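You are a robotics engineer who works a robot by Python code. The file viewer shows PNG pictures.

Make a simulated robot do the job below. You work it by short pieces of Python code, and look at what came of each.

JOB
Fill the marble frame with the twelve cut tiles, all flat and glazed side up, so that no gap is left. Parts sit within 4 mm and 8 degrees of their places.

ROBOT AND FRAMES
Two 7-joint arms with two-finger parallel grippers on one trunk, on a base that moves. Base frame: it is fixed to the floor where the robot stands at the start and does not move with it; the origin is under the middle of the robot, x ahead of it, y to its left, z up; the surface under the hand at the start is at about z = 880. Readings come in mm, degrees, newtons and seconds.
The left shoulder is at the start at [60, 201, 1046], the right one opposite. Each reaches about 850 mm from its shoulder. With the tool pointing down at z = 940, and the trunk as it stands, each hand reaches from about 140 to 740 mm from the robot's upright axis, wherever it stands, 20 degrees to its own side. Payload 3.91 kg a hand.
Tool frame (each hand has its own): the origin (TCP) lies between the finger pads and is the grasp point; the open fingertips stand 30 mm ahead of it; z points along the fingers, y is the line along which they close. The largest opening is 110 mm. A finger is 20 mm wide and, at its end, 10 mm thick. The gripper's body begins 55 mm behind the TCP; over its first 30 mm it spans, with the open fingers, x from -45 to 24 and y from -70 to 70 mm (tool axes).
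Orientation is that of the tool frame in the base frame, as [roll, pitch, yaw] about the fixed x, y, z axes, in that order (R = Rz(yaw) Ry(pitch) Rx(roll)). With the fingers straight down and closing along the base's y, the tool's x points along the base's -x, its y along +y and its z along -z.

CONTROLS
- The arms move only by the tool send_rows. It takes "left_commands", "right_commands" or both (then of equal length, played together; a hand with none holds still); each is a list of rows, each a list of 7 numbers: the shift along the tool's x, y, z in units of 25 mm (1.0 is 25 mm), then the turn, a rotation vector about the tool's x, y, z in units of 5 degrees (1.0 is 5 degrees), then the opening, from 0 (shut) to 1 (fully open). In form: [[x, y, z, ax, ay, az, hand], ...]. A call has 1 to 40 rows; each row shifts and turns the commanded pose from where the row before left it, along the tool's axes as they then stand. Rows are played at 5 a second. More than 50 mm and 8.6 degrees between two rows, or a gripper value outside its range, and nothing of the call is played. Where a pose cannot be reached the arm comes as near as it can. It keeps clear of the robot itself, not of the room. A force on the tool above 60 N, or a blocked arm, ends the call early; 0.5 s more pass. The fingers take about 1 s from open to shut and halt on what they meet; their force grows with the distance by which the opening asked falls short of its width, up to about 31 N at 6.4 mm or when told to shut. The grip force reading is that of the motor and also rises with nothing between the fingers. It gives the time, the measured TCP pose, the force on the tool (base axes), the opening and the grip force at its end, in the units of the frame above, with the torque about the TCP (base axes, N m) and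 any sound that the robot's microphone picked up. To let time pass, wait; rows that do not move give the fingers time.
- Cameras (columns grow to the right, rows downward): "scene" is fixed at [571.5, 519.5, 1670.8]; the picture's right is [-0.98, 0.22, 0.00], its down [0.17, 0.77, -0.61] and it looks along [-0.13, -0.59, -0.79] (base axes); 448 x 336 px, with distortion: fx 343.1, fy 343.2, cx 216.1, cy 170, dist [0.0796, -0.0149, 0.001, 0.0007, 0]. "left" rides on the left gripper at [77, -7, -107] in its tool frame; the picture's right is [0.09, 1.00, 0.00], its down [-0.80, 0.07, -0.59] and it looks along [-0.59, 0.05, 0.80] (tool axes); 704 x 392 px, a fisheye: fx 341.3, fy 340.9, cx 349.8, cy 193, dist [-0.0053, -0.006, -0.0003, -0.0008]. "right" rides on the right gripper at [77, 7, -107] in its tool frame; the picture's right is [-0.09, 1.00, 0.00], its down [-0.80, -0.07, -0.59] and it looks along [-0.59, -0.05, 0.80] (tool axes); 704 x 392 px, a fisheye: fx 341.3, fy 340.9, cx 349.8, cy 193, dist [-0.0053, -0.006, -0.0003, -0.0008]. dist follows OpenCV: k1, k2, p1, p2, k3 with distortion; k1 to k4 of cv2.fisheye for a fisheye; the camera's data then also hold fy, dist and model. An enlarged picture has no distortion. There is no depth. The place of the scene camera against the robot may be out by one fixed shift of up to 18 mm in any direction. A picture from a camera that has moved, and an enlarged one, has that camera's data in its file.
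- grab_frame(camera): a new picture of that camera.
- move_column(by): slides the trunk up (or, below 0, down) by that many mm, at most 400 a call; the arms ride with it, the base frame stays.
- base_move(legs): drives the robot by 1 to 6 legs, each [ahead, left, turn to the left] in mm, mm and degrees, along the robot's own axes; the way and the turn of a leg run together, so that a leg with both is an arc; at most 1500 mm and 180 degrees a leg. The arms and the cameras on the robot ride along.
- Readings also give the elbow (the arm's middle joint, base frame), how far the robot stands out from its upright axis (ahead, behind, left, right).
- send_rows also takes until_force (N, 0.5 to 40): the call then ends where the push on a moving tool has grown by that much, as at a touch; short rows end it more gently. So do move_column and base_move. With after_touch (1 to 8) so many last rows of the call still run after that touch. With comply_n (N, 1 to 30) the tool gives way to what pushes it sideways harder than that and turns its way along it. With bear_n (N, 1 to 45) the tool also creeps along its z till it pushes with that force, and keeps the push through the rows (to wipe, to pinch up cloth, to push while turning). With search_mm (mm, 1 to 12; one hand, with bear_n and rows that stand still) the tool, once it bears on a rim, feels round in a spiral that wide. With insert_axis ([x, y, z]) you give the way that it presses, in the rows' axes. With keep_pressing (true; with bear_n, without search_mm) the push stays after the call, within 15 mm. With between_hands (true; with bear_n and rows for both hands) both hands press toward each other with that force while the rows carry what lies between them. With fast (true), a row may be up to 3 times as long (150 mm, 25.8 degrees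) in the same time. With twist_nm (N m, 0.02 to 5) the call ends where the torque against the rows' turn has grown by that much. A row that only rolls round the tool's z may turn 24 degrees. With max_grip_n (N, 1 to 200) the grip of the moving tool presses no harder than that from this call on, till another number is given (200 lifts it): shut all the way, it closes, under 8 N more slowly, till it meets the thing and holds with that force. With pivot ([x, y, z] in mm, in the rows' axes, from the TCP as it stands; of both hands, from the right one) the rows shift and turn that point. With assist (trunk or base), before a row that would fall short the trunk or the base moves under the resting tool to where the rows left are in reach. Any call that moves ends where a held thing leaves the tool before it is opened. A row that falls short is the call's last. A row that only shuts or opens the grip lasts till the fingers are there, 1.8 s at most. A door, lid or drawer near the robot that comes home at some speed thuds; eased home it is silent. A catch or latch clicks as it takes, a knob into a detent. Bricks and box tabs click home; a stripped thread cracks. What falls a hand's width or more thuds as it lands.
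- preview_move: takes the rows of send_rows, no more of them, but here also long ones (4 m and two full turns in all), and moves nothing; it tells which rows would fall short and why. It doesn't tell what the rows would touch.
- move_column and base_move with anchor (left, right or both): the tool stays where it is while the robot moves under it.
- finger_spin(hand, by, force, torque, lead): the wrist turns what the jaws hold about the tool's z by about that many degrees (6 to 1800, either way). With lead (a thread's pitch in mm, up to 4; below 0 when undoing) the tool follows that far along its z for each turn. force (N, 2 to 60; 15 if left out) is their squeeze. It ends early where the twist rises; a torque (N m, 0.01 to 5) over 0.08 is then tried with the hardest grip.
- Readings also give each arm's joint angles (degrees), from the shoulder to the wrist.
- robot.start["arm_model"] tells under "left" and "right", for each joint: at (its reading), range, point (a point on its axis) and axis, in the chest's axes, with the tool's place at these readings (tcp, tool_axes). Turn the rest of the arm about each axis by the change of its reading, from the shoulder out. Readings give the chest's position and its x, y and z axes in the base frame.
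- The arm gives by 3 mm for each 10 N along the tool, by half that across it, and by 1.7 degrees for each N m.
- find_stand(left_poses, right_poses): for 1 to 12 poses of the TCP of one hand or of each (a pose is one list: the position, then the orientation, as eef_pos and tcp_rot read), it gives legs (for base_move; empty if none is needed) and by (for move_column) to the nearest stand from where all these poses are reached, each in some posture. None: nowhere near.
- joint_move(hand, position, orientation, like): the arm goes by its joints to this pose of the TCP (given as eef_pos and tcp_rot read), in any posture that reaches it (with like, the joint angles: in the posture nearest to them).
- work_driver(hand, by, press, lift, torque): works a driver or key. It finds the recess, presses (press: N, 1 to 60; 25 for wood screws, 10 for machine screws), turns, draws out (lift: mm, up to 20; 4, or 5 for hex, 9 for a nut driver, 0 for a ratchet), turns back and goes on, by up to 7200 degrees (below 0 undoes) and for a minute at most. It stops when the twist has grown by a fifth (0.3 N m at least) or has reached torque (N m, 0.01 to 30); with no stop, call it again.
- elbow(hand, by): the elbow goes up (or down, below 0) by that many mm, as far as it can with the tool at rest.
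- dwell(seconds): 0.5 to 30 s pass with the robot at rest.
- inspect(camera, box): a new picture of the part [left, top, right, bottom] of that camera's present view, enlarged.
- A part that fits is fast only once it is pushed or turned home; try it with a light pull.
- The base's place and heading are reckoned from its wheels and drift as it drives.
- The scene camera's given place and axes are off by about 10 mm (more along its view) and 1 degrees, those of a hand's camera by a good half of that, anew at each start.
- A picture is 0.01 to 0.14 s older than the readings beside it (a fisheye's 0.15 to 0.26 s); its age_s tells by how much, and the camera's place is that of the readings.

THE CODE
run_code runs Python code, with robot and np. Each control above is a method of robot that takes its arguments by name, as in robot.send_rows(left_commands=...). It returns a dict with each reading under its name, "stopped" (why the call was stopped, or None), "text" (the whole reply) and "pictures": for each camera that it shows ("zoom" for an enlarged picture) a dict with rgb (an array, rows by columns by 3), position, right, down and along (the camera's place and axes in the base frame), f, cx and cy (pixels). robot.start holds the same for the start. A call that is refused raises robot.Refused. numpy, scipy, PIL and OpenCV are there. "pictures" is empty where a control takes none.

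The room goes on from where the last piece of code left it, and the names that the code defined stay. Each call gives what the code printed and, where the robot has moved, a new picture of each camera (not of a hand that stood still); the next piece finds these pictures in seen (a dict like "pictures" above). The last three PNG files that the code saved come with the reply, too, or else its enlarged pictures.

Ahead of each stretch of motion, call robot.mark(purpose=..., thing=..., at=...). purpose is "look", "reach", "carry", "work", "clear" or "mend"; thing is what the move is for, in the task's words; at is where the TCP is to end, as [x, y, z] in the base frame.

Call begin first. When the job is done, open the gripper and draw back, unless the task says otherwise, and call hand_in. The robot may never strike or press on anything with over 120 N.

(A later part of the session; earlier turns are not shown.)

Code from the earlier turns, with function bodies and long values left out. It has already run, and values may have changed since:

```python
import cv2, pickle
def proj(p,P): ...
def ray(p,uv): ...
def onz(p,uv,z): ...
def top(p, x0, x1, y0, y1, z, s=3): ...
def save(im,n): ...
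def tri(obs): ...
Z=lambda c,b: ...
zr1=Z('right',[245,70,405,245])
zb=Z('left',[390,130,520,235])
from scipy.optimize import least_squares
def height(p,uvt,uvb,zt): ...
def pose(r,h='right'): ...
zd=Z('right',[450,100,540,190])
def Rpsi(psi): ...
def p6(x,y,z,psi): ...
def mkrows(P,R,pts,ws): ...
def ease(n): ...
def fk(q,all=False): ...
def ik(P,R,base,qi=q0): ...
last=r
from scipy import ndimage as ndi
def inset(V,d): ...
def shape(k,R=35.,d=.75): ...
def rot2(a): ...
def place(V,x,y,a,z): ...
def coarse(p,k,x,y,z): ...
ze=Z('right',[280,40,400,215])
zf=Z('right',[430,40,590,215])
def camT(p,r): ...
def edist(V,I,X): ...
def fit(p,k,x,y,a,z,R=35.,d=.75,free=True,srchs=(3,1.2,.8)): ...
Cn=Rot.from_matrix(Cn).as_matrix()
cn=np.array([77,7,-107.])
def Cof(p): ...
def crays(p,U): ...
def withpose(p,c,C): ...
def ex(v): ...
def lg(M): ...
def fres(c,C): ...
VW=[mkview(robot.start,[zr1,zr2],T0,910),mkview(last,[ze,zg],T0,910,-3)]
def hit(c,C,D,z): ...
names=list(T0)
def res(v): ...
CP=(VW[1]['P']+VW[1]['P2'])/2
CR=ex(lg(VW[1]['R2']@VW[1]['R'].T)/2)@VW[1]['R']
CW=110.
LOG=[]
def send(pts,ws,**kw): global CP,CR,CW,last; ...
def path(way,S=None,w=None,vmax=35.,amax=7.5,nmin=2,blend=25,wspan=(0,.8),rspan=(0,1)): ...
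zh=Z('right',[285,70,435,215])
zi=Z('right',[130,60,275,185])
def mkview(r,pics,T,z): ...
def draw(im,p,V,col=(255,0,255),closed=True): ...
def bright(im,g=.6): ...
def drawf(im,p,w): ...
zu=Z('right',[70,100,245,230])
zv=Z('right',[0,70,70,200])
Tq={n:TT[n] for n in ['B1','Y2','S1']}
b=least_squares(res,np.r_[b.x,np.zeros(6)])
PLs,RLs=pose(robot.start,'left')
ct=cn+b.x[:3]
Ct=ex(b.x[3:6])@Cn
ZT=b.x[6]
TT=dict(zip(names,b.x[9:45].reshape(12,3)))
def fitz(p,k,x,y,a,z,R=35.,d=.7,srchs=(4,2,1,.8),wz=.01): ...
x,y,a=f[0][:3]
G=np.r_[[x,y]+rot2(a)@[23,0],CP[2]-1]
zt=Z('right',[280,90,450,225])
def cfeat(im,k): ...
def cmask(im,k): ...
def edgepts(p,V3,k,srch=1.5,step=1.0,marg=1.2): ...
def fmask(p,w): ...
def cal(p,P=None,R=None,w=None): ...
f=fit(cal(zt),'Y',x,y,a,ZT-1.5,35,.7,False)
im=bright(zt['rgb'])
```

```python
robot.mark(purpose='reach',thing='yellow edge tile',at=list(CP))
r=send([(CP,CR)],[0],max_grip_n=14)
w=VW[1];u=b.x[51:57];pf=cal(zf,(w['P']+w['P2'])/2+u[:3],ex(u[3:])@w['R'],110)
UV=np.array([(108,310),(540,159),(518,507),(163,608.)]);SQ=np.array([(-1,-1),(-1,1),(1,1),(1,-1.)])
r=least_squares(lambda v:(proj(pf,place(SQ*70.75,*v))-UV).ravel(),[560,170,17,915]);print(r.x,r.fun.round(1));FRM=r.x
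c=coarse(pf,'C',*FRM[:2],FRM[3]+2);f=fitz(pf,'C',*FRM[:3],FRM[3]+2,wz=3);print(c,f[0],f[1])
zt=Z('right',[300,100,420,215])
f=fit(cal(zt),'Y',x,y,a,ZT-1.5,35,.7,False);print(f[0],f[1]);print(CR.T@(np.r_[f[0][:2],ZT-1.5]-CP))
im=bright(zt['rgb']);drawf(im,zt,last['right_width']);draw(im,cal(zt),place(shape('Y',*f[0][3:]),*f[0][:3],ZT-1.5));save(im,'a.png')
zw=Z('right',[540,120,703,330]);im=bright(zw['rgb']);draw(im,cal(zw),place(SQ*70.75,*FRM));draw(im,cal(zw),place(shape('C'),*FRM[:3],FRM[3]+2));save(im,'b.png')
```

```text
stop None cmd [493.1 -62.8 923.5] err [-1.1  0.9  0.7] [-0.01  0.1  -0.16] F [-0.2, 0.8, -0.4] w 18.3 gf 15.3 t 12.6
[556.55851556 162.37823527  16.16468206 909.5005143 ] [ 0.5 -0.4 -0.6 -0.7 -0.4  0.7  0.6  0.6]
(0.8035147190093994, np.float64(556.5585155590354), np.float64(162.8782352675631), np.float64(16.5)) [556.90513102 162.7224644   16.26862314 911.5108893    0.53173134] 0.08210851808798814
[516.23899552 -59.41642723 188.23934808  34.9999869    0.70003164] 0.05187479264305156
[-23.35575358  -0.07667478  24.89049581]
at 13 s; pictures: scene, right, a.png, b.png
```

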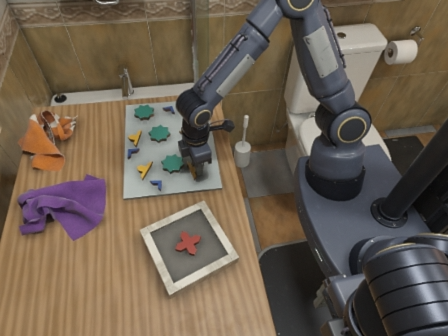

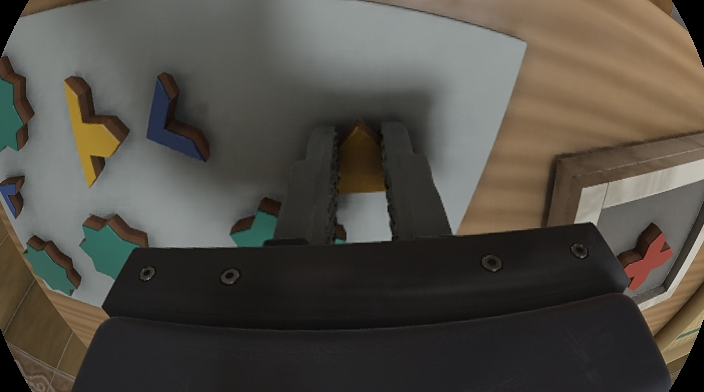

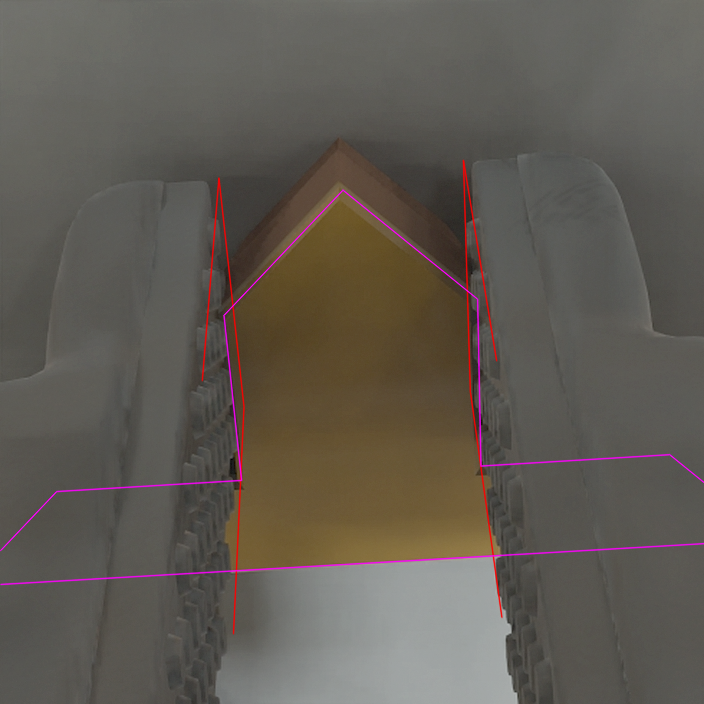

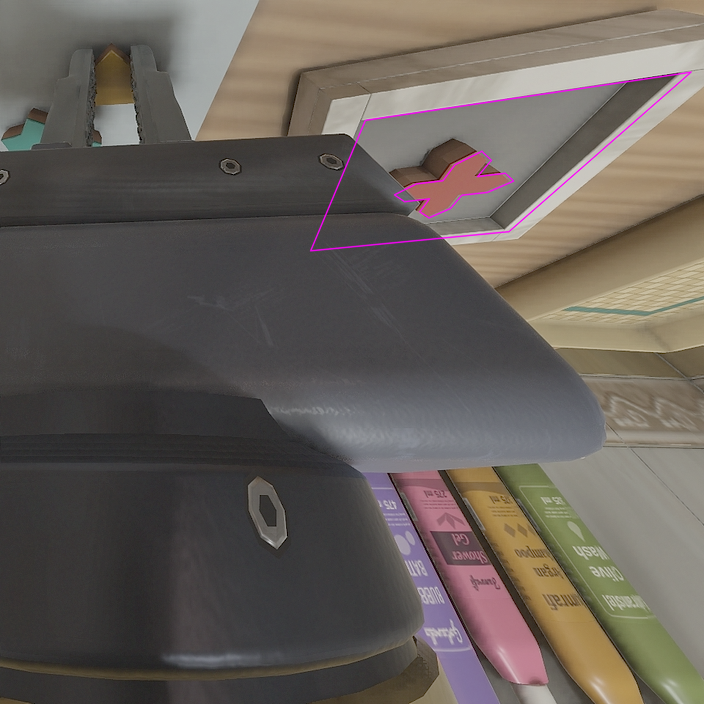

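```python
def slot(k,side,out=0.):
    """pose of a place; side = direction from the frame's middle in frame axes (deg)"""
    a=FRM[2]+side
    if k=='Y': return np.r_[FRM[:2]+rot2(a)@[70+out,0],a+180]
    if k=='B': return np.r_[FRM[:2]+rot2(a)@[(70+out)*2**.5,0],a+135]
    if k=='S': return np.r_[FRM[:2]+rot2(a)@[(35+out)*2**.5,0],FRM[2]]
def psi(R=None): R=CR if R is None else R; return np.degrees(np.arctan2(-R[1,0],-R[0,0]))
def inhand(x,y,a,z): return CR.T@(np.array([x,y,z])-CP),a-psi()
def tcpfor(H,s,z):
    R=Rpsi(s[2]-H[1]);return np.r_[s[:2],z]-R@H[0],R
H=inhand(*f[0][:3],ZT-1.5);H=(H[0],180.)
ZF=FRM[3]+2
G,S=tcpfor(H,slot('Y',0),ZF)
robot.mark(purpose='carry',thing='yellow edge tile',at=list(G))
r=send(*path([np.r_[CP[:2],975],np.r_[G[:2],980],G+[0,0,20]],S))
```

```text
stop None cmd [601.3 175.4 956.4] err [-2.3  1.1  0.9] [-0.14 -0.25 -0.17] F [-0.5, -0.6, -0.8] w 18.3 gf 14.9 t 16.1
at 16 s; pictures: scene, right
```

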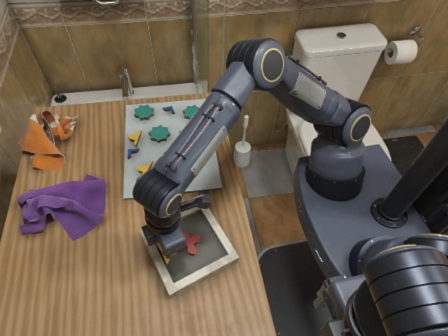

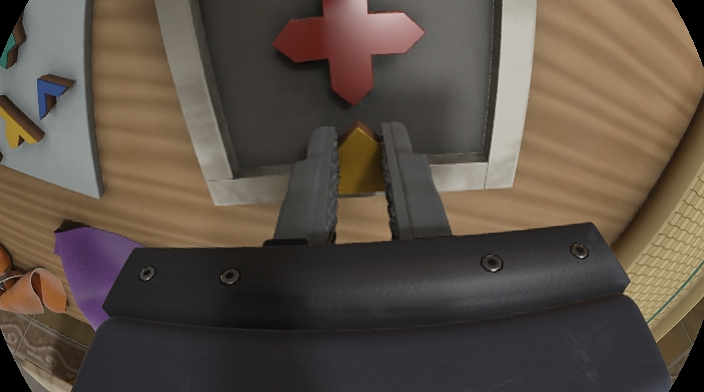

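```python
FE=seen['right']
def visible(p,U):
    uv=proj(withpose(FE,np.zeros(3),np.eye(3)),crays(p,U))
    ok=(uv[:,1]<238-(uv[:,0]-130)*.05)|(uv[:,0]<70)|(uv[:,0]>665)
    return ok&~fmask(p,p['w'])[U[:,1].round().astype(int),U[:,0].round().astype(int)]
def gradpts(p,V3,sign,srch=1.5,step=2.,marg=3,ch=2,thr=2.5):
    F=cv2.GaussianBlur(p['rgb'][...,ch].astype(np.float32),(0,0),.7);H_,W_=F.shape;I=[];U=[];n=len(V3)
    for i in range(n):
        A,B=V3[i],V3[(i+1)%n];L=np.linalg.norm(B-A);e=(B-A)/L;N=np.array([e[1],-e[0],0])
        for t in np.arange(marg,L-marg,step):
            X=A+e*t
            if (X-p['position'])@p['along']<10: continue
            c,c1,c2=proj(p,np.array([X,X+e,X+N*srch]));ed=(c1-c)/np.linalg.norm(c1-c);nn=np.array([ed[1],-ed[0]]);m=nn@(c2-c);nn=nn*np.sign(m);m=max(abs(m),2.5)
            q=np.arange(-m,m,.25);uv=c+q[:,None]*nn
            if uv.min()<4 or uv[:,0].max()>W_-5 or uv[:,1].max()>H_-5: continue
            f=np.mean([ndi.map_coordinates(F,(uv+o*ed).T[::-1],order=1) for o in (-2,-1,0,1,2)],0)
            g=sign*ndi.gaussian_filter1d(f,2,order=1)*4;j=g.argmax()
            if g[j]<thr or j<2 or j>len(q)-3: continue
            I.append(i);U.append(uv[j])
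    I,U=np.array(I,int),np.array(U).reshape(-1,2)
    if len(I): ok=visible(p,U);I,U=I[ok],U[ok]
    return I,U
SQ=np.array([(1,-1),(1,1),(-1,1),(-1,-1.)])
HI,HO=70.75,88.75
def locate(pics,geo=False,show=True,extra=[],P=None,R=None,srchs=(4,2,1),w=None):
    """true hand pose relative to the frame model"""
    P=CP if P is None else P;R=pose(last)[1] if R is None else R
    v=np.r_[np.zeros(6),HI,HO,0,0,0,ZF-.7,.7]
    def polys(v): return [place(SQ*v[6],*FRM),place(SQ*v[7],*FRM),place(shape('C',35,v[12]),*(FRM[:3]+v[8:11]),v[11])]
    v0=v.copy()
    for sr in srchs:
        obs=[]
        for p in pics:
            q=cal(p,P+v[:3],ex(v[3:6])@R,w);pl=polys(v)
            for j,(I,U) in enumerate([gradpts(q,pl[0],1,sr),gradpts(q,pl[1],-1,sr),edgepts(q,pl[2],'C',sr,step=2)]):
                if len(I): obs.append((j,I,crays(p,U),p,U))
        def f(v):
            Rr=ex(v[3:6])@R;c=P+v[:3]+Rr@ct;pl=polys(v)
            return np.concatenate([edist(pl[j],I,hit(c,Rr@Ct,D,pl[j][0,2])) for j,I,D,_,_ in obs]+[v[:3]*.02,v[3:6]*.5,(v[6:]-v0[6:])*(.05 if geo else 50)])
        r=least_squares(f,v,loss='cauchy' if sr<3 else 'soft_l1',f_scale=.25);v=r.x
    e=r.fun[:-13];print('locate dP',v[:3].round(2),'dR',v[3:6].round(2),'n',len(e),'inl',(abs(e)<.4).sum(),'rms',e[abs(e)<.4].std().round(2),v[6:].round(2) if geo else '')
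    Pt,Rt=P+v[:3],ex(v[3:6])@R
    if show:
        for k,p in enumerate(pics):
            im=bright(p['rgb']);q=cal(p,Pt,Rt,w)
            for V in polys(v)+extra:
                D_=np.concatenate([np.linspace(V[i],V[(i+1)%len(V)],8) for i in range(len(V))]);draw(im,q,D_)
            for j,I,D,pp,U in obs:
                if pp is p:
                    for u in U: cv2.circle(im,tuple(u.round().astype(int).tolist()),1,(0,255,255))
            save(im,'l%d.png'%k)
    return Pt,Rt,v
def three(): return [Z('right',bx) for bx in ([140,0,320,220],[260,0,440,200],[380,0,560,220])]
pics=three();Pt,Rt,v=locate(pics,geo=True)
HV=[(CP.copy(),CR.copy(),last,pics)]
```

```text
locate dP [-1.54  1.19  0.55] dR [-0.16 -0.75 -0.  ] n 173 inl 173 rms 0.06 [ 70.75  88.75   0.24  -0.19   0.13 910.71   0.68]
at 16 s; pictures: l0.png, l1.png, l2.png
```

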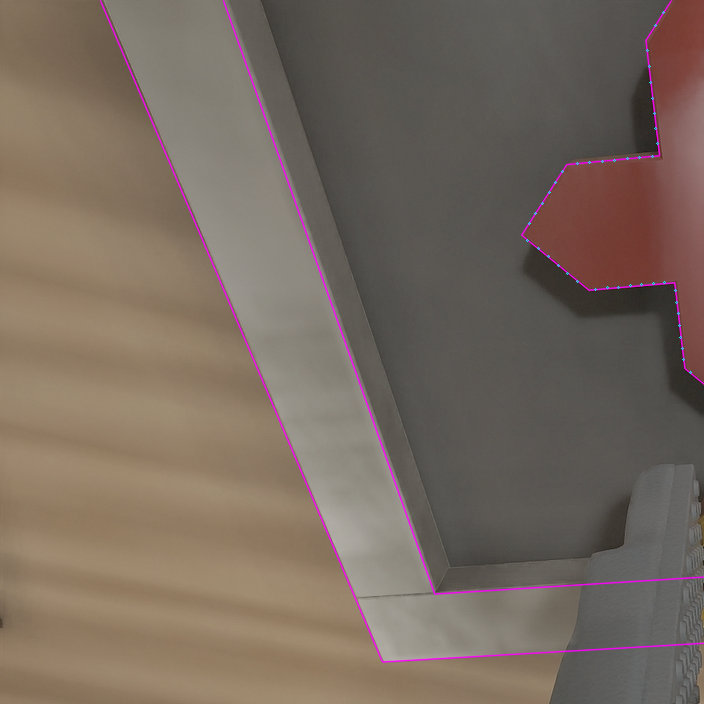

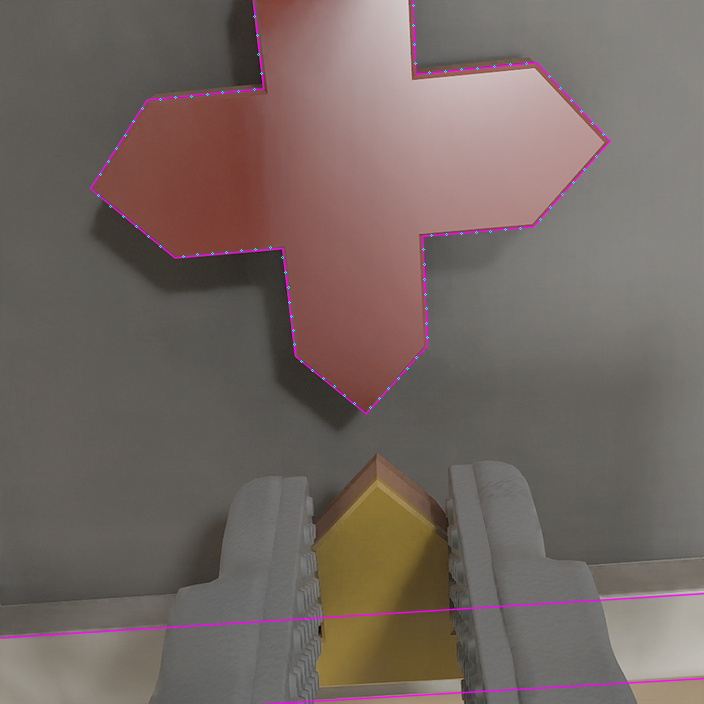

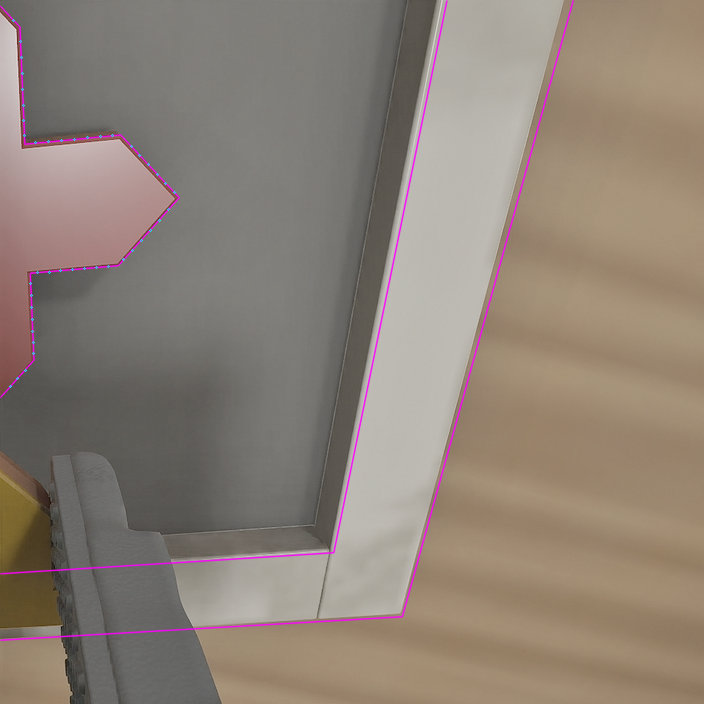

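```python
q=cal(pics[0],Pt,Rt);U=np.array([[300.,200],[400,500]])
print({k:v for k,v in FE.items() if k!='rgb'});print(proj(withpose(FE,np.zeros(3),np.eye(3)),crays(q,U)),visible(q,U),fmask(q,18).mean())
print([len(gradpts(q,place(SQ*HI,*FRM),s,2)[0]) for s in (1,-1)],SQ)
```

```text
{'position': array([ 523.9,  160.7, 1064. ]), 'right': array([-0.1899,  0.9818, -0.0023]), 'down': array([0.7878, 0.1538, 0.5966]), 'along': array([ 0.5861,  0.1114, -0.8026]), 'f': 341.3, 'cx': 349.8, 'cy': 193.0, 'fy': 340.9, 'dist': array([-0.0053, -0.006 , -0.0003, -0.0008]), 'model': 'fisheye', 'age_s': 0.176}
[[197.61464367  41.41799957]
 [221.72538305 143.26021294]] [ True  True] 0.06011710679235537
[64, 12] [[ 1. -1.]
 [ 1.  1.]
 [-1.  1.]
 [-1. -1.]]
at 16 s; pictures: none, as the robot has not moved
```

```python
for p in pics:
    q=cal(p,Pt,Rt);print([(len(gradpts(q,place(SQ*HI,*FRM),1,s)[0]),len(gradpts(q,place(SQ*HO,*FRM),-1,s)[0])) for s in (4,2,1)])
Pt,Rt,v=locate(pics,geo=True)
```

```text
[(64, 79), (64, 79), (64, 79)]
[(21, 4), (21, 4), (21, 8)]
[(59, 76), (59, 76), (59, 66)]
locate dP [-1.54  1.19  0.55] dR [-0.16 -0.75 -0.  ] n 173 inl 173 rms 0.06 [ 70.75  88.75   0.24  -0.19   0.13 910.71   0.68]
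at 16 s; pictures: l0.png, l1.png, l2.png
```

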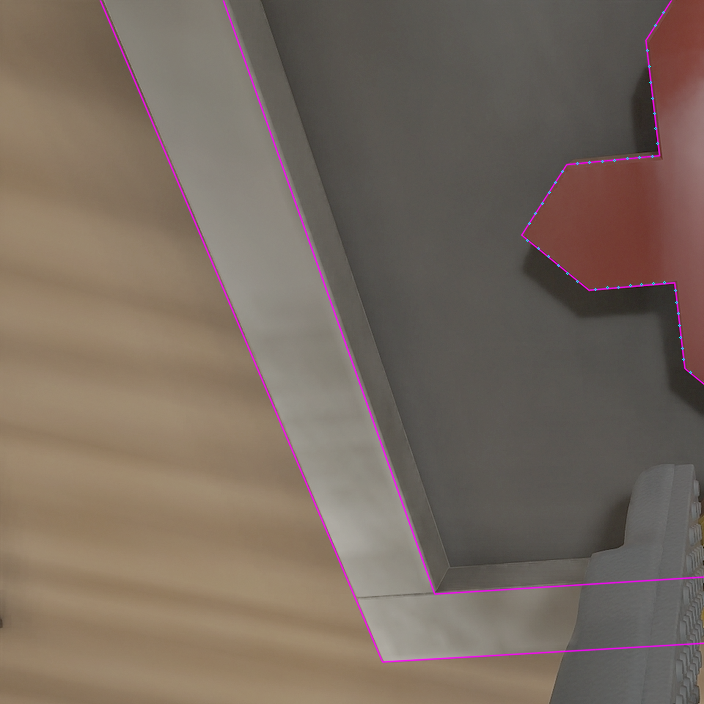

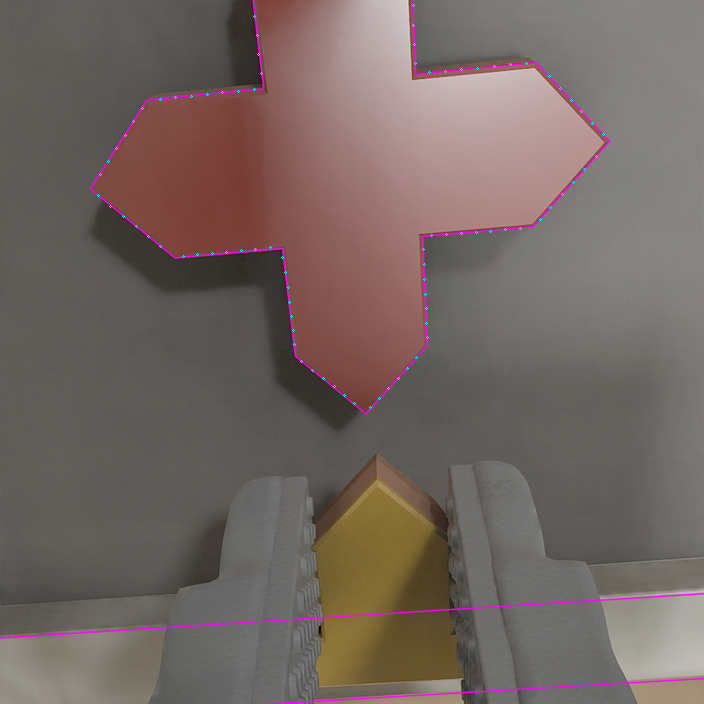

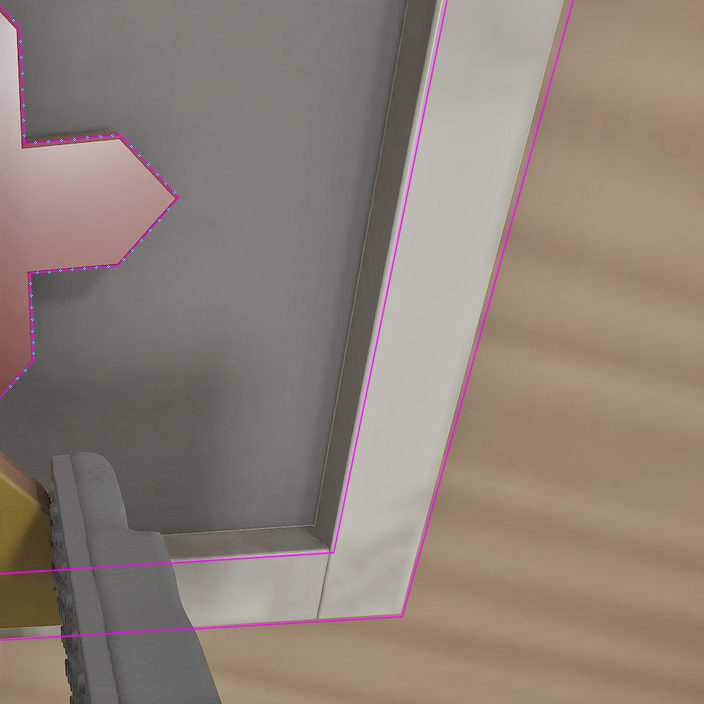

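```python
def locate(pics,geo=False,show=True,extra=[],P=None,R=None,srchs=(4,2,1),w=None):
    P=CP if P is None else P;R=pose(last)[1] if R is None else R
    v=np.r_[np.zeros(6),HI,HO,0,0,0,ZF-.7,.7]
    def polys(v): return [place(SQ*v[6],*FRM),place(SQ*v[7],*FRM),place(shape('C',35,v[12]),*(FRM[:3]+v[8:11]),v[11])]
    v0=v.copy()
    for sr in srchs:
        obs=[]
        for p in pics:
            q=cal(p,P+v[:3],ex(v[3:6])@R,w);pl=polys(v)
            for j,(I,U) in enumerate([gradpts(q,pl[0],1,sr),gradpts(q,pl[1],-1,sr),edgepts(q,pl[2],'C',sr,step=2)]):
                if len(I): obs.append((j,I,crays(p,U),p,U))
        def f(v):
            Rr=ex(v[3:6])@R;c=P+v[:3]+Rr@ct;pl=polys(v)
            return np.concatenate([edist(pl[j],I,hit(c,Rr@Ct,D,pl[j][0,2]))*(P[2]+104-910)/(c[2]-pl[j][0,2]) for j,I,D,_,_ in obs]+[v[:3]*.02,v[3:6]*(.5 if sr<3 else 5),(v[6:]-v0[6:])*(.1 if geo and sr<1.5 else 50)])
        def rho(z):
            o=np.array([np.log1p(z),1/(1+z),-1/(1+z)**2]) if sr<3 else np.array([2*((1+z)**.5-1),(1+z)**-.5,-.5*(1+z)**-1.5])
            o[0,-13:]=z[-13:];o[1,-13:]=1;o[2,-13:]=0;return o
        r=least_squares(f,v,loss=rho,f_scale=.25);v=r.x
    e=r.fun[:-13];print('locate dP',v[:3].round(2),'dR',v[3:6].round(2),'n',len(e),'inl',(abs(e)<.4).sum(),'rms',e[abs(e)<.4].std().round(2),v[6:].round(2) if geo else '')
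    Pt,Rt=P+v[:3],ex(v[3:6])@R
    if show:
        ims=[]
        for k,p in enumerate(pics):
            im=bright(p['rgb']);q=cal(p,Pt,Rt,w)
            for V in polys(v)+extra:
                D_=np.concatenate([np.linspace(V[i],V[(i+1)%len(V)],8) for i in range(len(V))]);draw(im,q,D_)
            for j,I,D,pp,U in obs:
                if pp is p:
                    for u in U: cv2.circle(im,tuple(u.round().astype(int).tolist()),1,(0,255,255))
            save(im,'l%d.png'%k)
    return Pt,Rt,v
Pt,Rt,v=locate(pics,geo=False,show=False)
Pt,Rt,v=locate(pics,geo=True)
for p,t_,b_ in [(pics[0],(434,593),(449,567)),(pics[2],(329,549),(314,525))]: print(height(cal(p,Pt,Rt),t_,b_,FRM[3]))
```

```text
locate dP [-1.65  1.14  1.77] dR [-0.06 -0.44 -0.18] n 482 inl 444 rms 0.18 
locate dP [-1.26  1.23  0.97] dR [-0.11 -0.32 -0.16] n 482 inl 454 rms 0.08 [ 70.11  88.37   0.15   0.02  -0.06 911.3    0.68]
(array([643.8, 114. , 909.5]), array([11.01]), array([-0.8, -0.5]))
(array([604.6, 249.1, 909.5]), array([10.17]), array([-0.5,  0.3]))
at 16 s; pictures: l0.png, l1.png, l2.png
```

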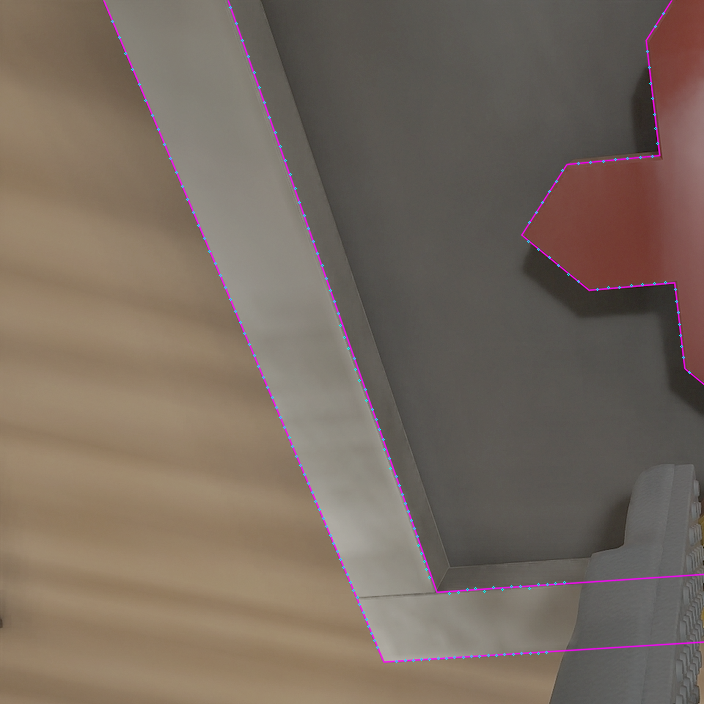

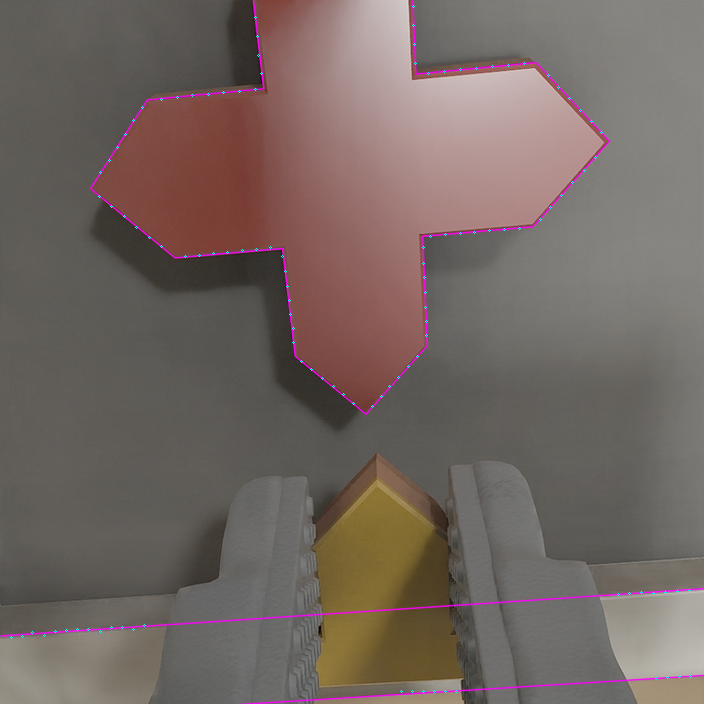

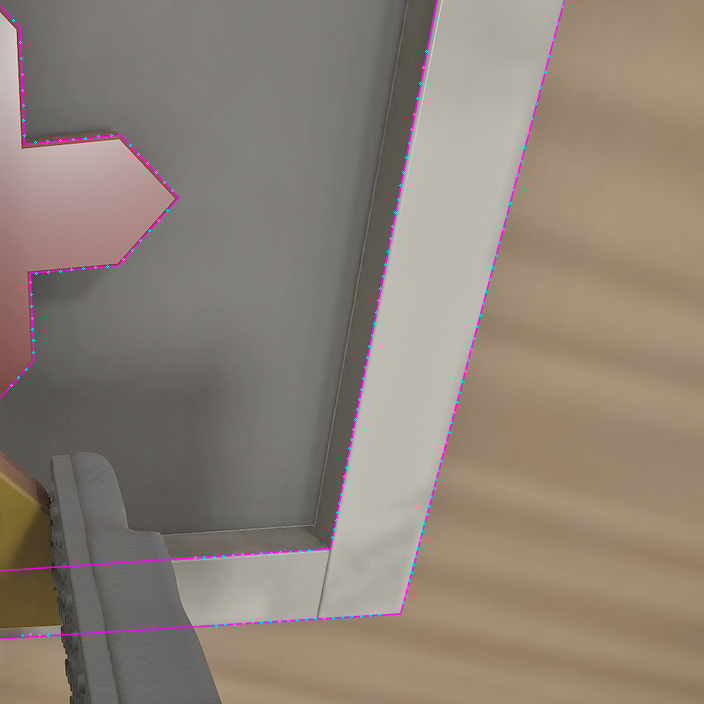

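```python
HI,HO=70.15,88.4;ZF=912.0
zt2=Z('right',[300,100,420,215])
print(cv2.phaseCorrelate(zt['rgb'][130:320,240:460,0].astype(np.float32),zt2['rgb'][130:320,240:460,0].astype(np.float32)))
q=cal(zt2,Pt,Rt);O=Pt+Rt@H[0]
f=fitz(q,'Y',O[0],O[1],psi(Rt)+180,O[2],srchs=(2,1,.8));print(f[0],f[1],Rt.T@(f[0][[0,1,3]]-Pt),f[0][2]-psi(Rt))
im=bright(zt2['rgb']);draw(im,q,place(shape('Y',35,f[0][4]),*f[0][:4]))
for u in f[3]: cv2.circle(im,tuple(u.round().astype(int).tolist()),1,(0,255,255))
save(im,'a.png')
qt=withpose(zt,ct,Ct)
for zz in (22,23,24,25,26):
    X=onz(qt,np.array([(340,182),(232,571),(497,556.)]),zz);print(zz,X.round(2).tolist(),X[0,0]-X[1:,0].mean())
```

```text
((0.6576700328598406, 0.48670911501044145), 0.31668259655987774)
[620.81023073 182.29165193 195.64176113 935.67553345   0.70005787] 0.07863288317352415 [-21.30309094  -0.09489561  21.86493726] 179.8031419476347
22 [[12.58, 0.01, 22.0], [-20.56, -10.89, 22.0], [-20.72, 10.48, 22.0]] 33.227093384447464
23 [[12.13, -0.0, 23.0], [-21.28, -10.99, 23.0], [-21.44, 10.55, 23.0]] 33.49035286134286
24 [[11.67, -0.01, 24.0], [-22.0, -11.09, 24.0], [-22.16, 10.62, 24.0]] 33.75361233823825
25 [[11.22, -0.03, 25.0], [-22.72, -11.19, 25.0], [-22.88, 10.69, 25.0]] 34.01687181513362
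26 [[10.76, -0.04, 26.0], [-23.44, -11.29, 26.0], [-23.6, 10.76, 26.0]] 34.28013129202901
at 16 s; pictures: a.png
```

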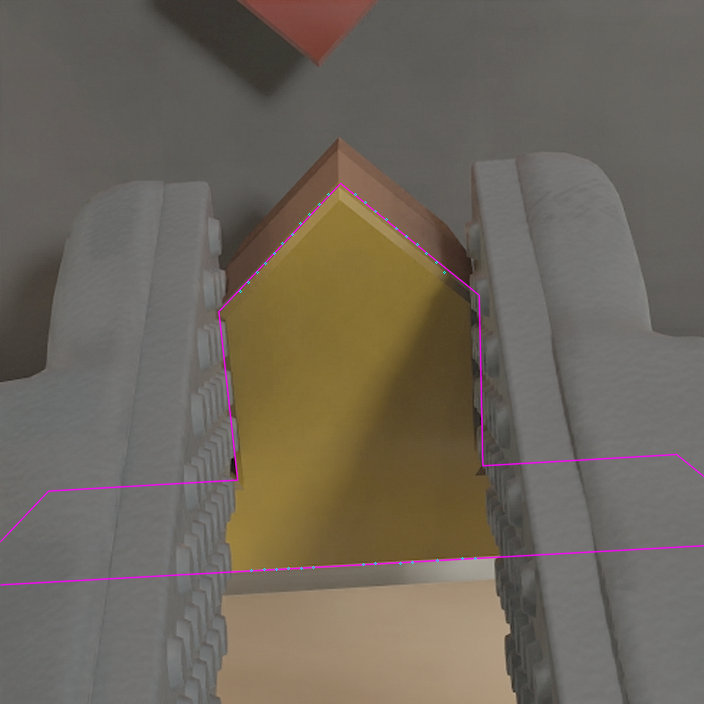

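```python
def vpose(i):
    w=VW[i];u=b.x[45+6*i:51+6*i];return (w['P']+w['P2'])/2+u[:3],ex(u[3:])@w['R']
for nm,p,i,n,w in [('zd',zd,0,'Y1',110),('zr1',zr1,0,'Y2',110),('ze',ze,1,'Y1',110),('zh',zh,2,'Y1',40),('zi',zi,2,'Y2',40),('zu',zu,3,'Y2',34),('zi',zi,2,'B1',40),('zu',zu,3,'B1',34),('ze',ze,1,'S2',110),('zr1',zr1,0,'S1',110)]:
    q=cal(p,*vpose(i),w);k=n[0];f=fit(q,k,*TT[n],ZT,35,.7,False);X=onz(q,f[3],ZT)
    e=edist(place(shape(k,35,0),*f[0][:3],ZT),f[2],X)
    print(nm,n,[round(-e[f[2]==j].mean(),2) if (f[2]==j).any() else None for j in range(len(shape(k)))])
    if k!='S':
        oe=np.zeros(len(shape(k)));oe[-1]=1
        if k=='B': oe[0]=1
        r=least_squares(lambda v:edist(place(shape(k,35,v[3]+oe*(v[4]-v[3])),*v[:3],ZT),f[2],X),np.r_[f[0][:3],.7,.7]);print('   d,d0',r.x[3:].round(2),r.fun.std().round(3))
        r=least_squares(lambda v:edist(place(shape(k,v[5],v[3]+oe*(v[4]-v[3])),*v[:3],ZT),f[2],X),np.r_[f[0][:3],.7,.7,35]);print('   d,d0,R',r.x[3:].round(2),r.fun.std().round(3))
    else:
        f=fit(q,k,*TT[n],ZT,35,.7,True);print('   ',f[0][3:],f[1])
save(cv2.resize(bright(zu['rgb'])[170:550,80:440],None,fx=2.5,fy=2.5,interpolation=cv2.INTER_CUBIC),'a.png')
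save(cv2.resize(bright(zh['rgb'])[80:400,120:570],None,fx=2.5,fy=2.5,interpolation=cv2.INTER_CUBIC),'b.png')
save(cv2.resize(bright(zt2['rgb'])[120:600,190:520],None,fx=2,fy=2,interpolation=cv2.INTER_CUBIC),'c.png')
```

```text
zd Y1 [np.float64(0.6), np.float64(0.72), np.float64(0.66), np.float64(0.65), np.float64(0.66), np.float64(0.63), np.float64(0.63), np.float64(0.68), np.float64(0.66)]
   d,d0 [0.64 0.69] 0.067
   d,d0,R [ 0.66  0.69 35.04] 0.066
zr1 Y2 [np.float64(0.72), np.float64(0.69), np.float64(0.65), np.float64(0.68), np.float64(0.74), np.float64(0.65), np.float64(0.66), np.float64(0.64), np.float64(0.7)]
   d,d0 [0.66 0.73] 0.058
   d,d0,R [ 0.63  0.72 34.92] 0.056
ze Y1 [np.float64(0.68), np.float64(0.74), np.float64(0.58), np.float64(0.66), np.float64(0.65), np.float64(0.62), np.float64(0.77), np.float64(0.62), np.float64(0.7)]
   d,d0 [0.59 0.84] 0.074
   d,d0,R [ 0.64  0.86 35.14] 0.07
zh Y1 [np.float64(0.68), np.float64(0.75), np.float64(0.71), np.float64(0.63), np.float64(0.61), np.float64(0.77), np.float64(0.6), np.float64(0.58), np.float64(0.7)]
   d,d0 [0.72 0.62] 0.096
   d,d0,R [ 0.8   0.66 35.21] 0.091
zi Y2 [np.float64(0.64), np.float64(0.69), np.float64(0.47), np.float64(0.63), np.float64(0.36), np.float64(0.61), np.float64(0.57), np.float64(0.33), np.float64(0.64)]
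   d,d0 [0.52 0.71] 0.105
   d,d0,R [ 0.6   0.73 35.2 ] 0.101
zu Y2 [np.float64(0.68), np.float64(0.59), np.float64(0.33), np.float64(0.48), None, np.float64(0.61), np.float64(0.66), None, np.float64(0.54)]
   d,d0 [0.49 0.72] 0.103
   d,d0,R [ 0.39  0.69 34.71] 0.098
zi B1 [np.float64(0.53), np.float64(0.48), np.float64(0.47), np.float64(0.7), np.float64(0.45), np.float64(0.64)]
   d,d0 [0.88 0.29] 0.076
   d,d0,R [-71.85 103.15 137.86] 0.076
zu B1 [np.float64(0.53), np.float64(0.37), np.float64(0.44), np.float64(0.82), np.float64(0.36), np.float64(0.67)]
   d,d0 [ 1.49 -0.2 ] 0.115
   d,d0,R [-415.55  589.58  624.78] 0.115
ze S2 [np.float64(0.66), np.float64(0.57), np.float64(0.6), np.float64(0.62), np.float64(0.57), np.float64(0.63), np.float64(0.61), np.float64(0.57), np.float64(0.63), np.float64(0.57), np.float64(0.6), np.float64(0.65), np.float64(0.57), np.float64(0.64), np.float64(0.62), np.float64(0.56)]
    [35.04643524  0.6366479 ] 0.0416060963960203
zr1 S1 [np.float64(0.73), np.float64(0.61), np.float64(0.66), np.float64(0.75), np.float64(0.64), np.float64(0.68), np.float64(0.7), np.float64(0.64), np.float64(0.67), np.float64(0.7), np.float64(0.69), np.float64(0.71), np.float64(0.66), np.float64(0.71), np.float64(0.7), np.float64(0.64)]
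    [35.00513048  0.6828905 ] 0.04580986111454343
at 16 s; pictures: a.png, b.png, c.png
```

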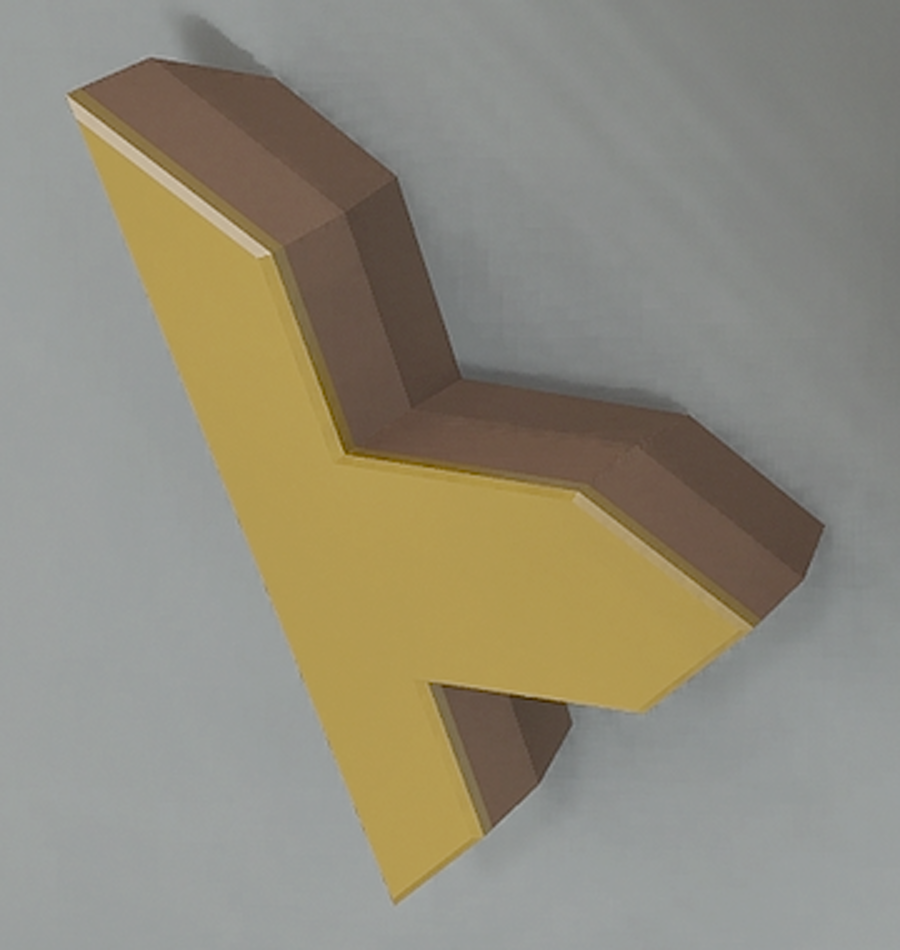

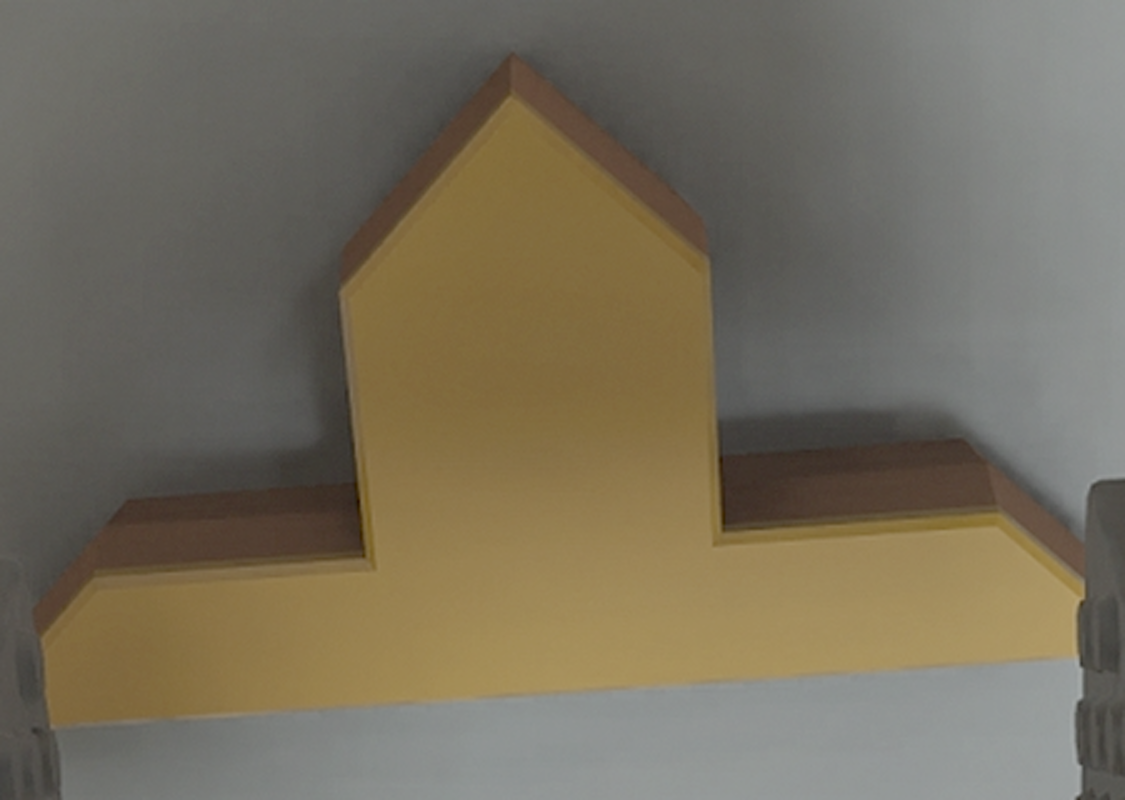

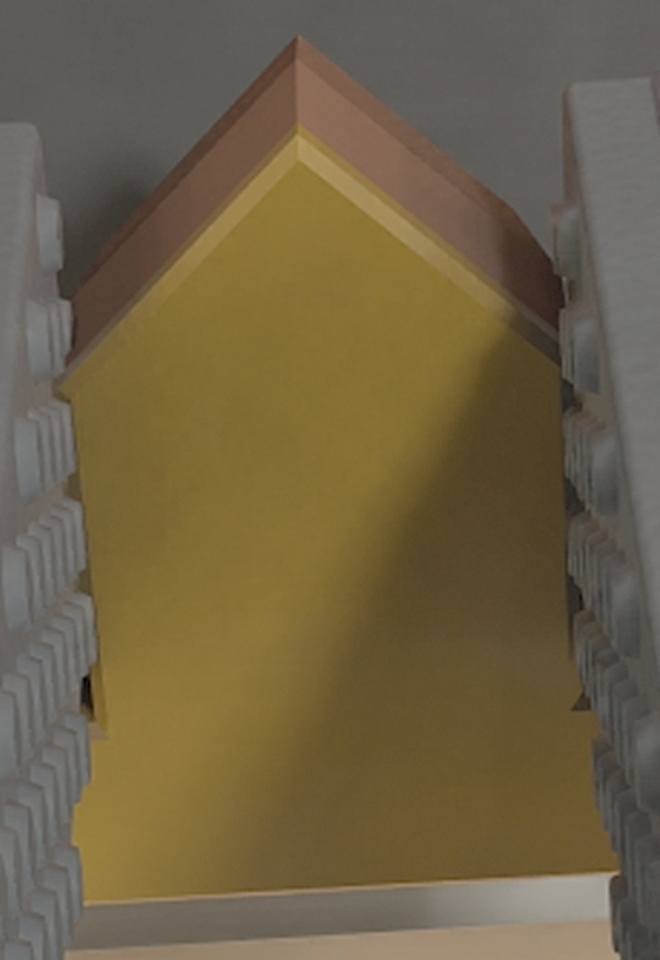

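```python
def tres(V,I,c,C,D,band=.6):
    E=np.roll(V,-1,0)-V;E=E[:,:2]/np.linalg.norm(E[:,:2],axis=1)[:,None];N=np.c_[E[:,1],-E[:,0]]
    fac=((c[:2]-V[:,:2])*N).sum(1)>0
    X=hit(c,C,D,V[0,2]-band*fac[I]);return ((X[:,:2]-V[I,:2])*N[I]).sum(1),np.linalg.norm(X-c,axis=1)
def res(v):
    c=cn+v[:3];C=ex(v[3:6])@Cn;z,Rr,d=v[6:9];T=v[9:45].reshape(12,3);out=[fres(c,C)/.4,v[:3]/6,v[3:6]/1,[(Rr-35)/.01]]
    for i,w in enumerate(VW):
        u=v[45+6*i:51+6*i];P=(w['P']+w['P2'])/2+u[:3];R=ex(u[3:])@w['R'];s=w.get('sig',.7)
        out+=[u[:3]/[s,s,.7],u[3:]/.12];cc=P+R@c
        for n,I,D in w['obs']:
            e,L=tres(place(shape(n[0],Rr,d),*T[names.index(n)],z),I,cc,R@C,D);out.append(e/L/.001)
    return np.concatenate(out)
b=least_squares(res,b.x);print(b.x[:9].round(2),b.x[45:].round(2),b.fun.std())
ct=cn+b.x[:3];Ct=ex(b.x[3:6])@Cn;ZT=b.x[6];DD=b.x[8];TT=dict(zip(names,b.x[9:45].reshape(12,3)))
def fitz(p,k,x,y,a,z,srchs=(4,2,1,.8),wz=.01):
    par=np.array([x,y,a,z],float);c=p['position'];C=Cof(p)
    for i,sr in enumerate(srchs):
        I,U=edgepts(p,place(shape(k,35,DD),*par),k,sr)
        if len(I): ok=visible(p,U);I,U=I[ok],U[ok]
        if len(I)<15: return None
        D=crays(p,U)
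        r=least_squares(lambda v:np.r_[tres(place(shape(k,35,DD),*v),I,c,C,D)[0],.02*(v[:3]-[x,y,a]),(wz if i else max(wz,10))*(v[3]-z)],par,loss='soft_l1',f_scale=.1);par=r.x
    ok=abs(r.fun[:-4])<.4
    return par,r.fun[:-4][ok].std(),I[ok],U[ok]
PLACED={}
def locate(pics,geo=False,show=True,extra=[],P=None,R=None,srchs=(4,2,1),w=None):
    P=CP if P is None else P;R=pose(last)[1] if R is None else R
    v=np.r_[np.zeros(6),HI,HO,0,0,0,ZF,DD]
    def polys(v): return [place(SQ*v[6],*FRM),place(SQ*v[7],*FRM),place(shape('C',35,v[12]),*(FRM[:3]+v[8:11]),v[11])]
    v0=v.copy()
    for sr in srchs:
        obs=[]
        for p in pics:
            q=cal(p,P+v[:3],ex(v[3:6])@R,w);pl=polys(v)
            for j,(I,U) in enumerate([gradpts(q,pl[0],1,sr),gradpts(q,pl[1],-1,sr),edgepts(q,pl[2],'C',sr,step=2)]):
                if len(I): obs.append((j,I,crays(p,U),p,U))
        def f(v):
            Rr=ex(v[3:6])@R;c=P+v[:3]+Rr@ct;pl=polys(v)
            return np.concatenate([tres(pl[j],I,c,Rr@Ct,D,.6*(j==2))[0]*(P[2]+104-910)/(c[2]-pl[j][0,2]) for j,I,D,_,_ in obs]+[v[:3]*.02,v[3:6]*(1 if sr<3 else 5),(v[6:]-v0[6:])*(.1 if geo and sr<1.5 else 50)])
        def rho(z):
            o=np.array([np.log1p(z),1/(1+z),-1/(1+z)**2]) if sr<3 else np.array([2*((1+z)**.5-1),(1+z)**-.5,-.5*(1+z)**-1.5])
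            o[0,-13:]=z[-13:];o[1,-13:]=1;o[2,-13:]=0;return o
        r=least_squares(f,v,loss=rho,f_scale=.25);v=r.x
    e=r.fun[:-13];print('locate dP',v[:3].round(2),'dR',v[3:6].round(2),'n',len(e),'inl',(abs(e)<.4).sum(),'rms',e[abs(e)<.4].std().round(2),v[6:].round(2) if geo else '')
    Pt,Rt=P+v[:3],ex(v[3:6])@R
    if show:
        ims=[]
        for k,p in enumerate(pics):
            im=bright(p['rgb']);q=cal(p,Pt,Rt,w)
            for V in polys(v)+extra:
                D_=np.concatenate([np.linspace(V[i],V[(i+1)%len(V)],8) for i in range(len(V))]);draw(im,q,D_)
            for j,I,D,pp,U in obs:
                if pp is p:
                    for u in U: cv2.circle(im,tuple(u.round().astype(int).tolist()),1,(0,255,255))
            ims.append(cv2.resize(im,(int(im.shape[1]*470/im.shape[0]),470),interpolation=cv2.INTER_AREA))
        save(np.hstack(ims),'l.png')
    return Pt,Rt,v
ZF=911.4
Pt,Rt,v=locate(pics,geo=True);HI,HO,ZF=v[6],v[7],v[11]
q=cal(zt2,Pt,Rt);O=Pt+Rt@H[0]
f=fitz(q,'Y',O[0],O[1],psi(Rt)+180,O[2],srchs=(2,1,.8));print(f[0],f[1],Rt.T@(f[0][[0,1,3]]-Pt),f[0][2]-psi(Rt))
print(vpose(3)[0],ZT)
```

```text
[ -6.48  -4.96   2.98   0.28   0.65  -0.45 901.93  35.     0.82] [-2.51 -3.39 -0.77 -0.07 -0.1  -0.13 -0.2  -0.78 -0.14 -0.02 -0.08 -0.08  0.6   0.59 -0.22 -0.04 -0.04  0.11 -0.26  0.38  1.13  0.09  0.25  0.1 ] 0.3104889783077176
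locate dP [-1.14  1.17  0.93] dR [-0.03 -0.14 -0.09] n 481 inl 456 rms 0.08 [ 70.08  88.35   0.17   0.02  -0.05 911.45   0.7 ]
[620.98637625 182.23944994 195.51754693 935.63480885] 0.08161456918636567 [-21.41030988  -0.17961792  21.81258877] 179.60507479197375
[463.26360107 -70.79845734 926.95585876] 901.9276401268144
at 16 s; pictures: l.png
```

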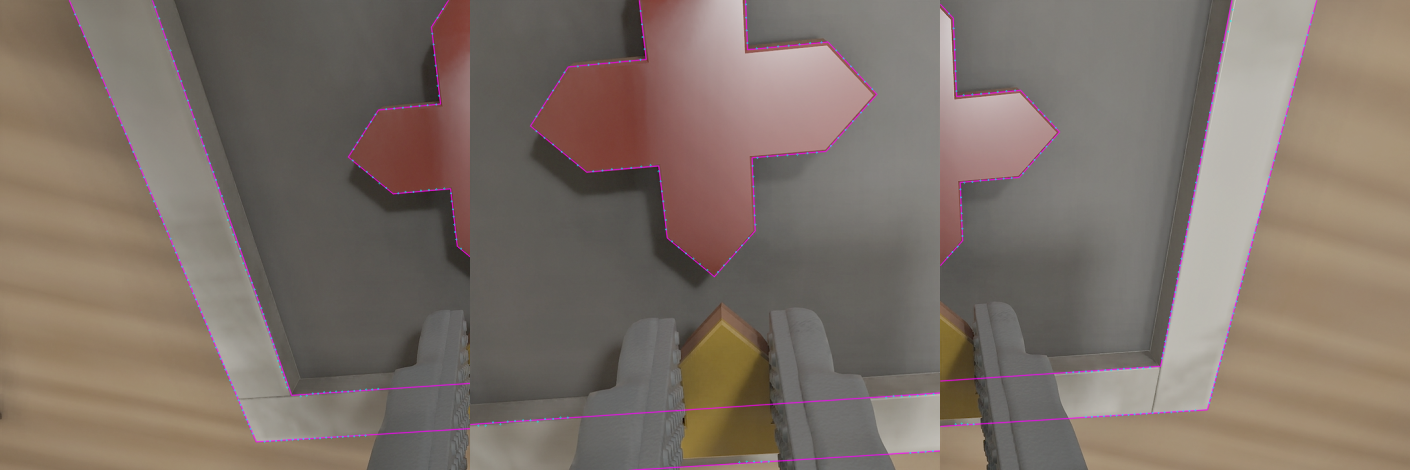

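```python
DD=.78
H=(np.array([-22.3,-.1,23.2]),179.7)
def aim(G,S,Pt,Rt):
    """commanded pose that brings the true pose (Pt,Rt) to (G,S)"""
    return CP+(G-Pt),S@Rt.T@CR
def descend(G,S,w=None,dz=(4,4,3.5,3,2.5,2,1.5,1),lat=.4):
    """go down to G, lateral correction first, slow at the end"""
    h=CP[2]-G[2];zs=[0.]
    for s in [1,1.5,2,2.5,3,3.5,4,5,7,9,12]+[15]*20:
        if zs[-1]+s>=h-.5: break
        zs.append(zs[-1]+s)
    zs=zs[::-1];n=len(zs);m=max(1,int(round(n*lat)));rv=lg(S@CR.T);w=CW if w is None else w
    fs=[min(1,(i+1)/m) for i in range(n)]
    return [(np.r_[CP[:2]+(G[:2]-CP[:2])*f,G[2]+z],ex(rv*f)@CR) for z,f in zip(zs,fs)],[CW+(w-CW)*f for f in fs]
def infr(x,y,a,s): return np.r_[rot2(-FRM[2])@([x,y]-s[:2]),(a-s[2]+180)%360-180].round(2)
def held(Pt,Rt,s):
    O=Pt+Rt@H[0];print('held tile off place (u,v,deg)',infr(O[0],O[1],psi(Rt)+H[1],s),'above seat',round(O[2]-ZF,2),'tips over wall',round(Pt[2]-30-FRM[3],2),'tilt',lg(Rt@Rpsi(psi(Rt)).T).round(2));return O
G,S=tcpfor(H,slot('Y',0,.2),ZF+2)
r=send(*descend(*aim(G,S,Pt,Rt)))
pics=three();Pt,Rt,v=locate(pics,geo=False);O=held(Pt,Rt,slot('Y',0))
zt3=Z('right',[300,90,420,215]);save(bright(zt3['rgb']),'a.png')
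```

```text
stop None cmd [603.7 174.5 935.7] err [-1.9 -0.   2.3] [-0.16 -0.07 -0.22] F [-0.4, 0.0, 0.1] w 18.3 gf 15.0 t 17.8
locate dP [-0.82  1.65  1.28] dR [-0.07 -0.15 -0.14] n 437 inl 411 rms 0.1 
held tile off place (u,v,deg) [ 0.57  0.32 -0.11] above seat 2.28 tips over wall -2.51 tilt [-0.06  0.17  0.  ]
at 18 s; pictures: scene, right, l.png, a.png
```

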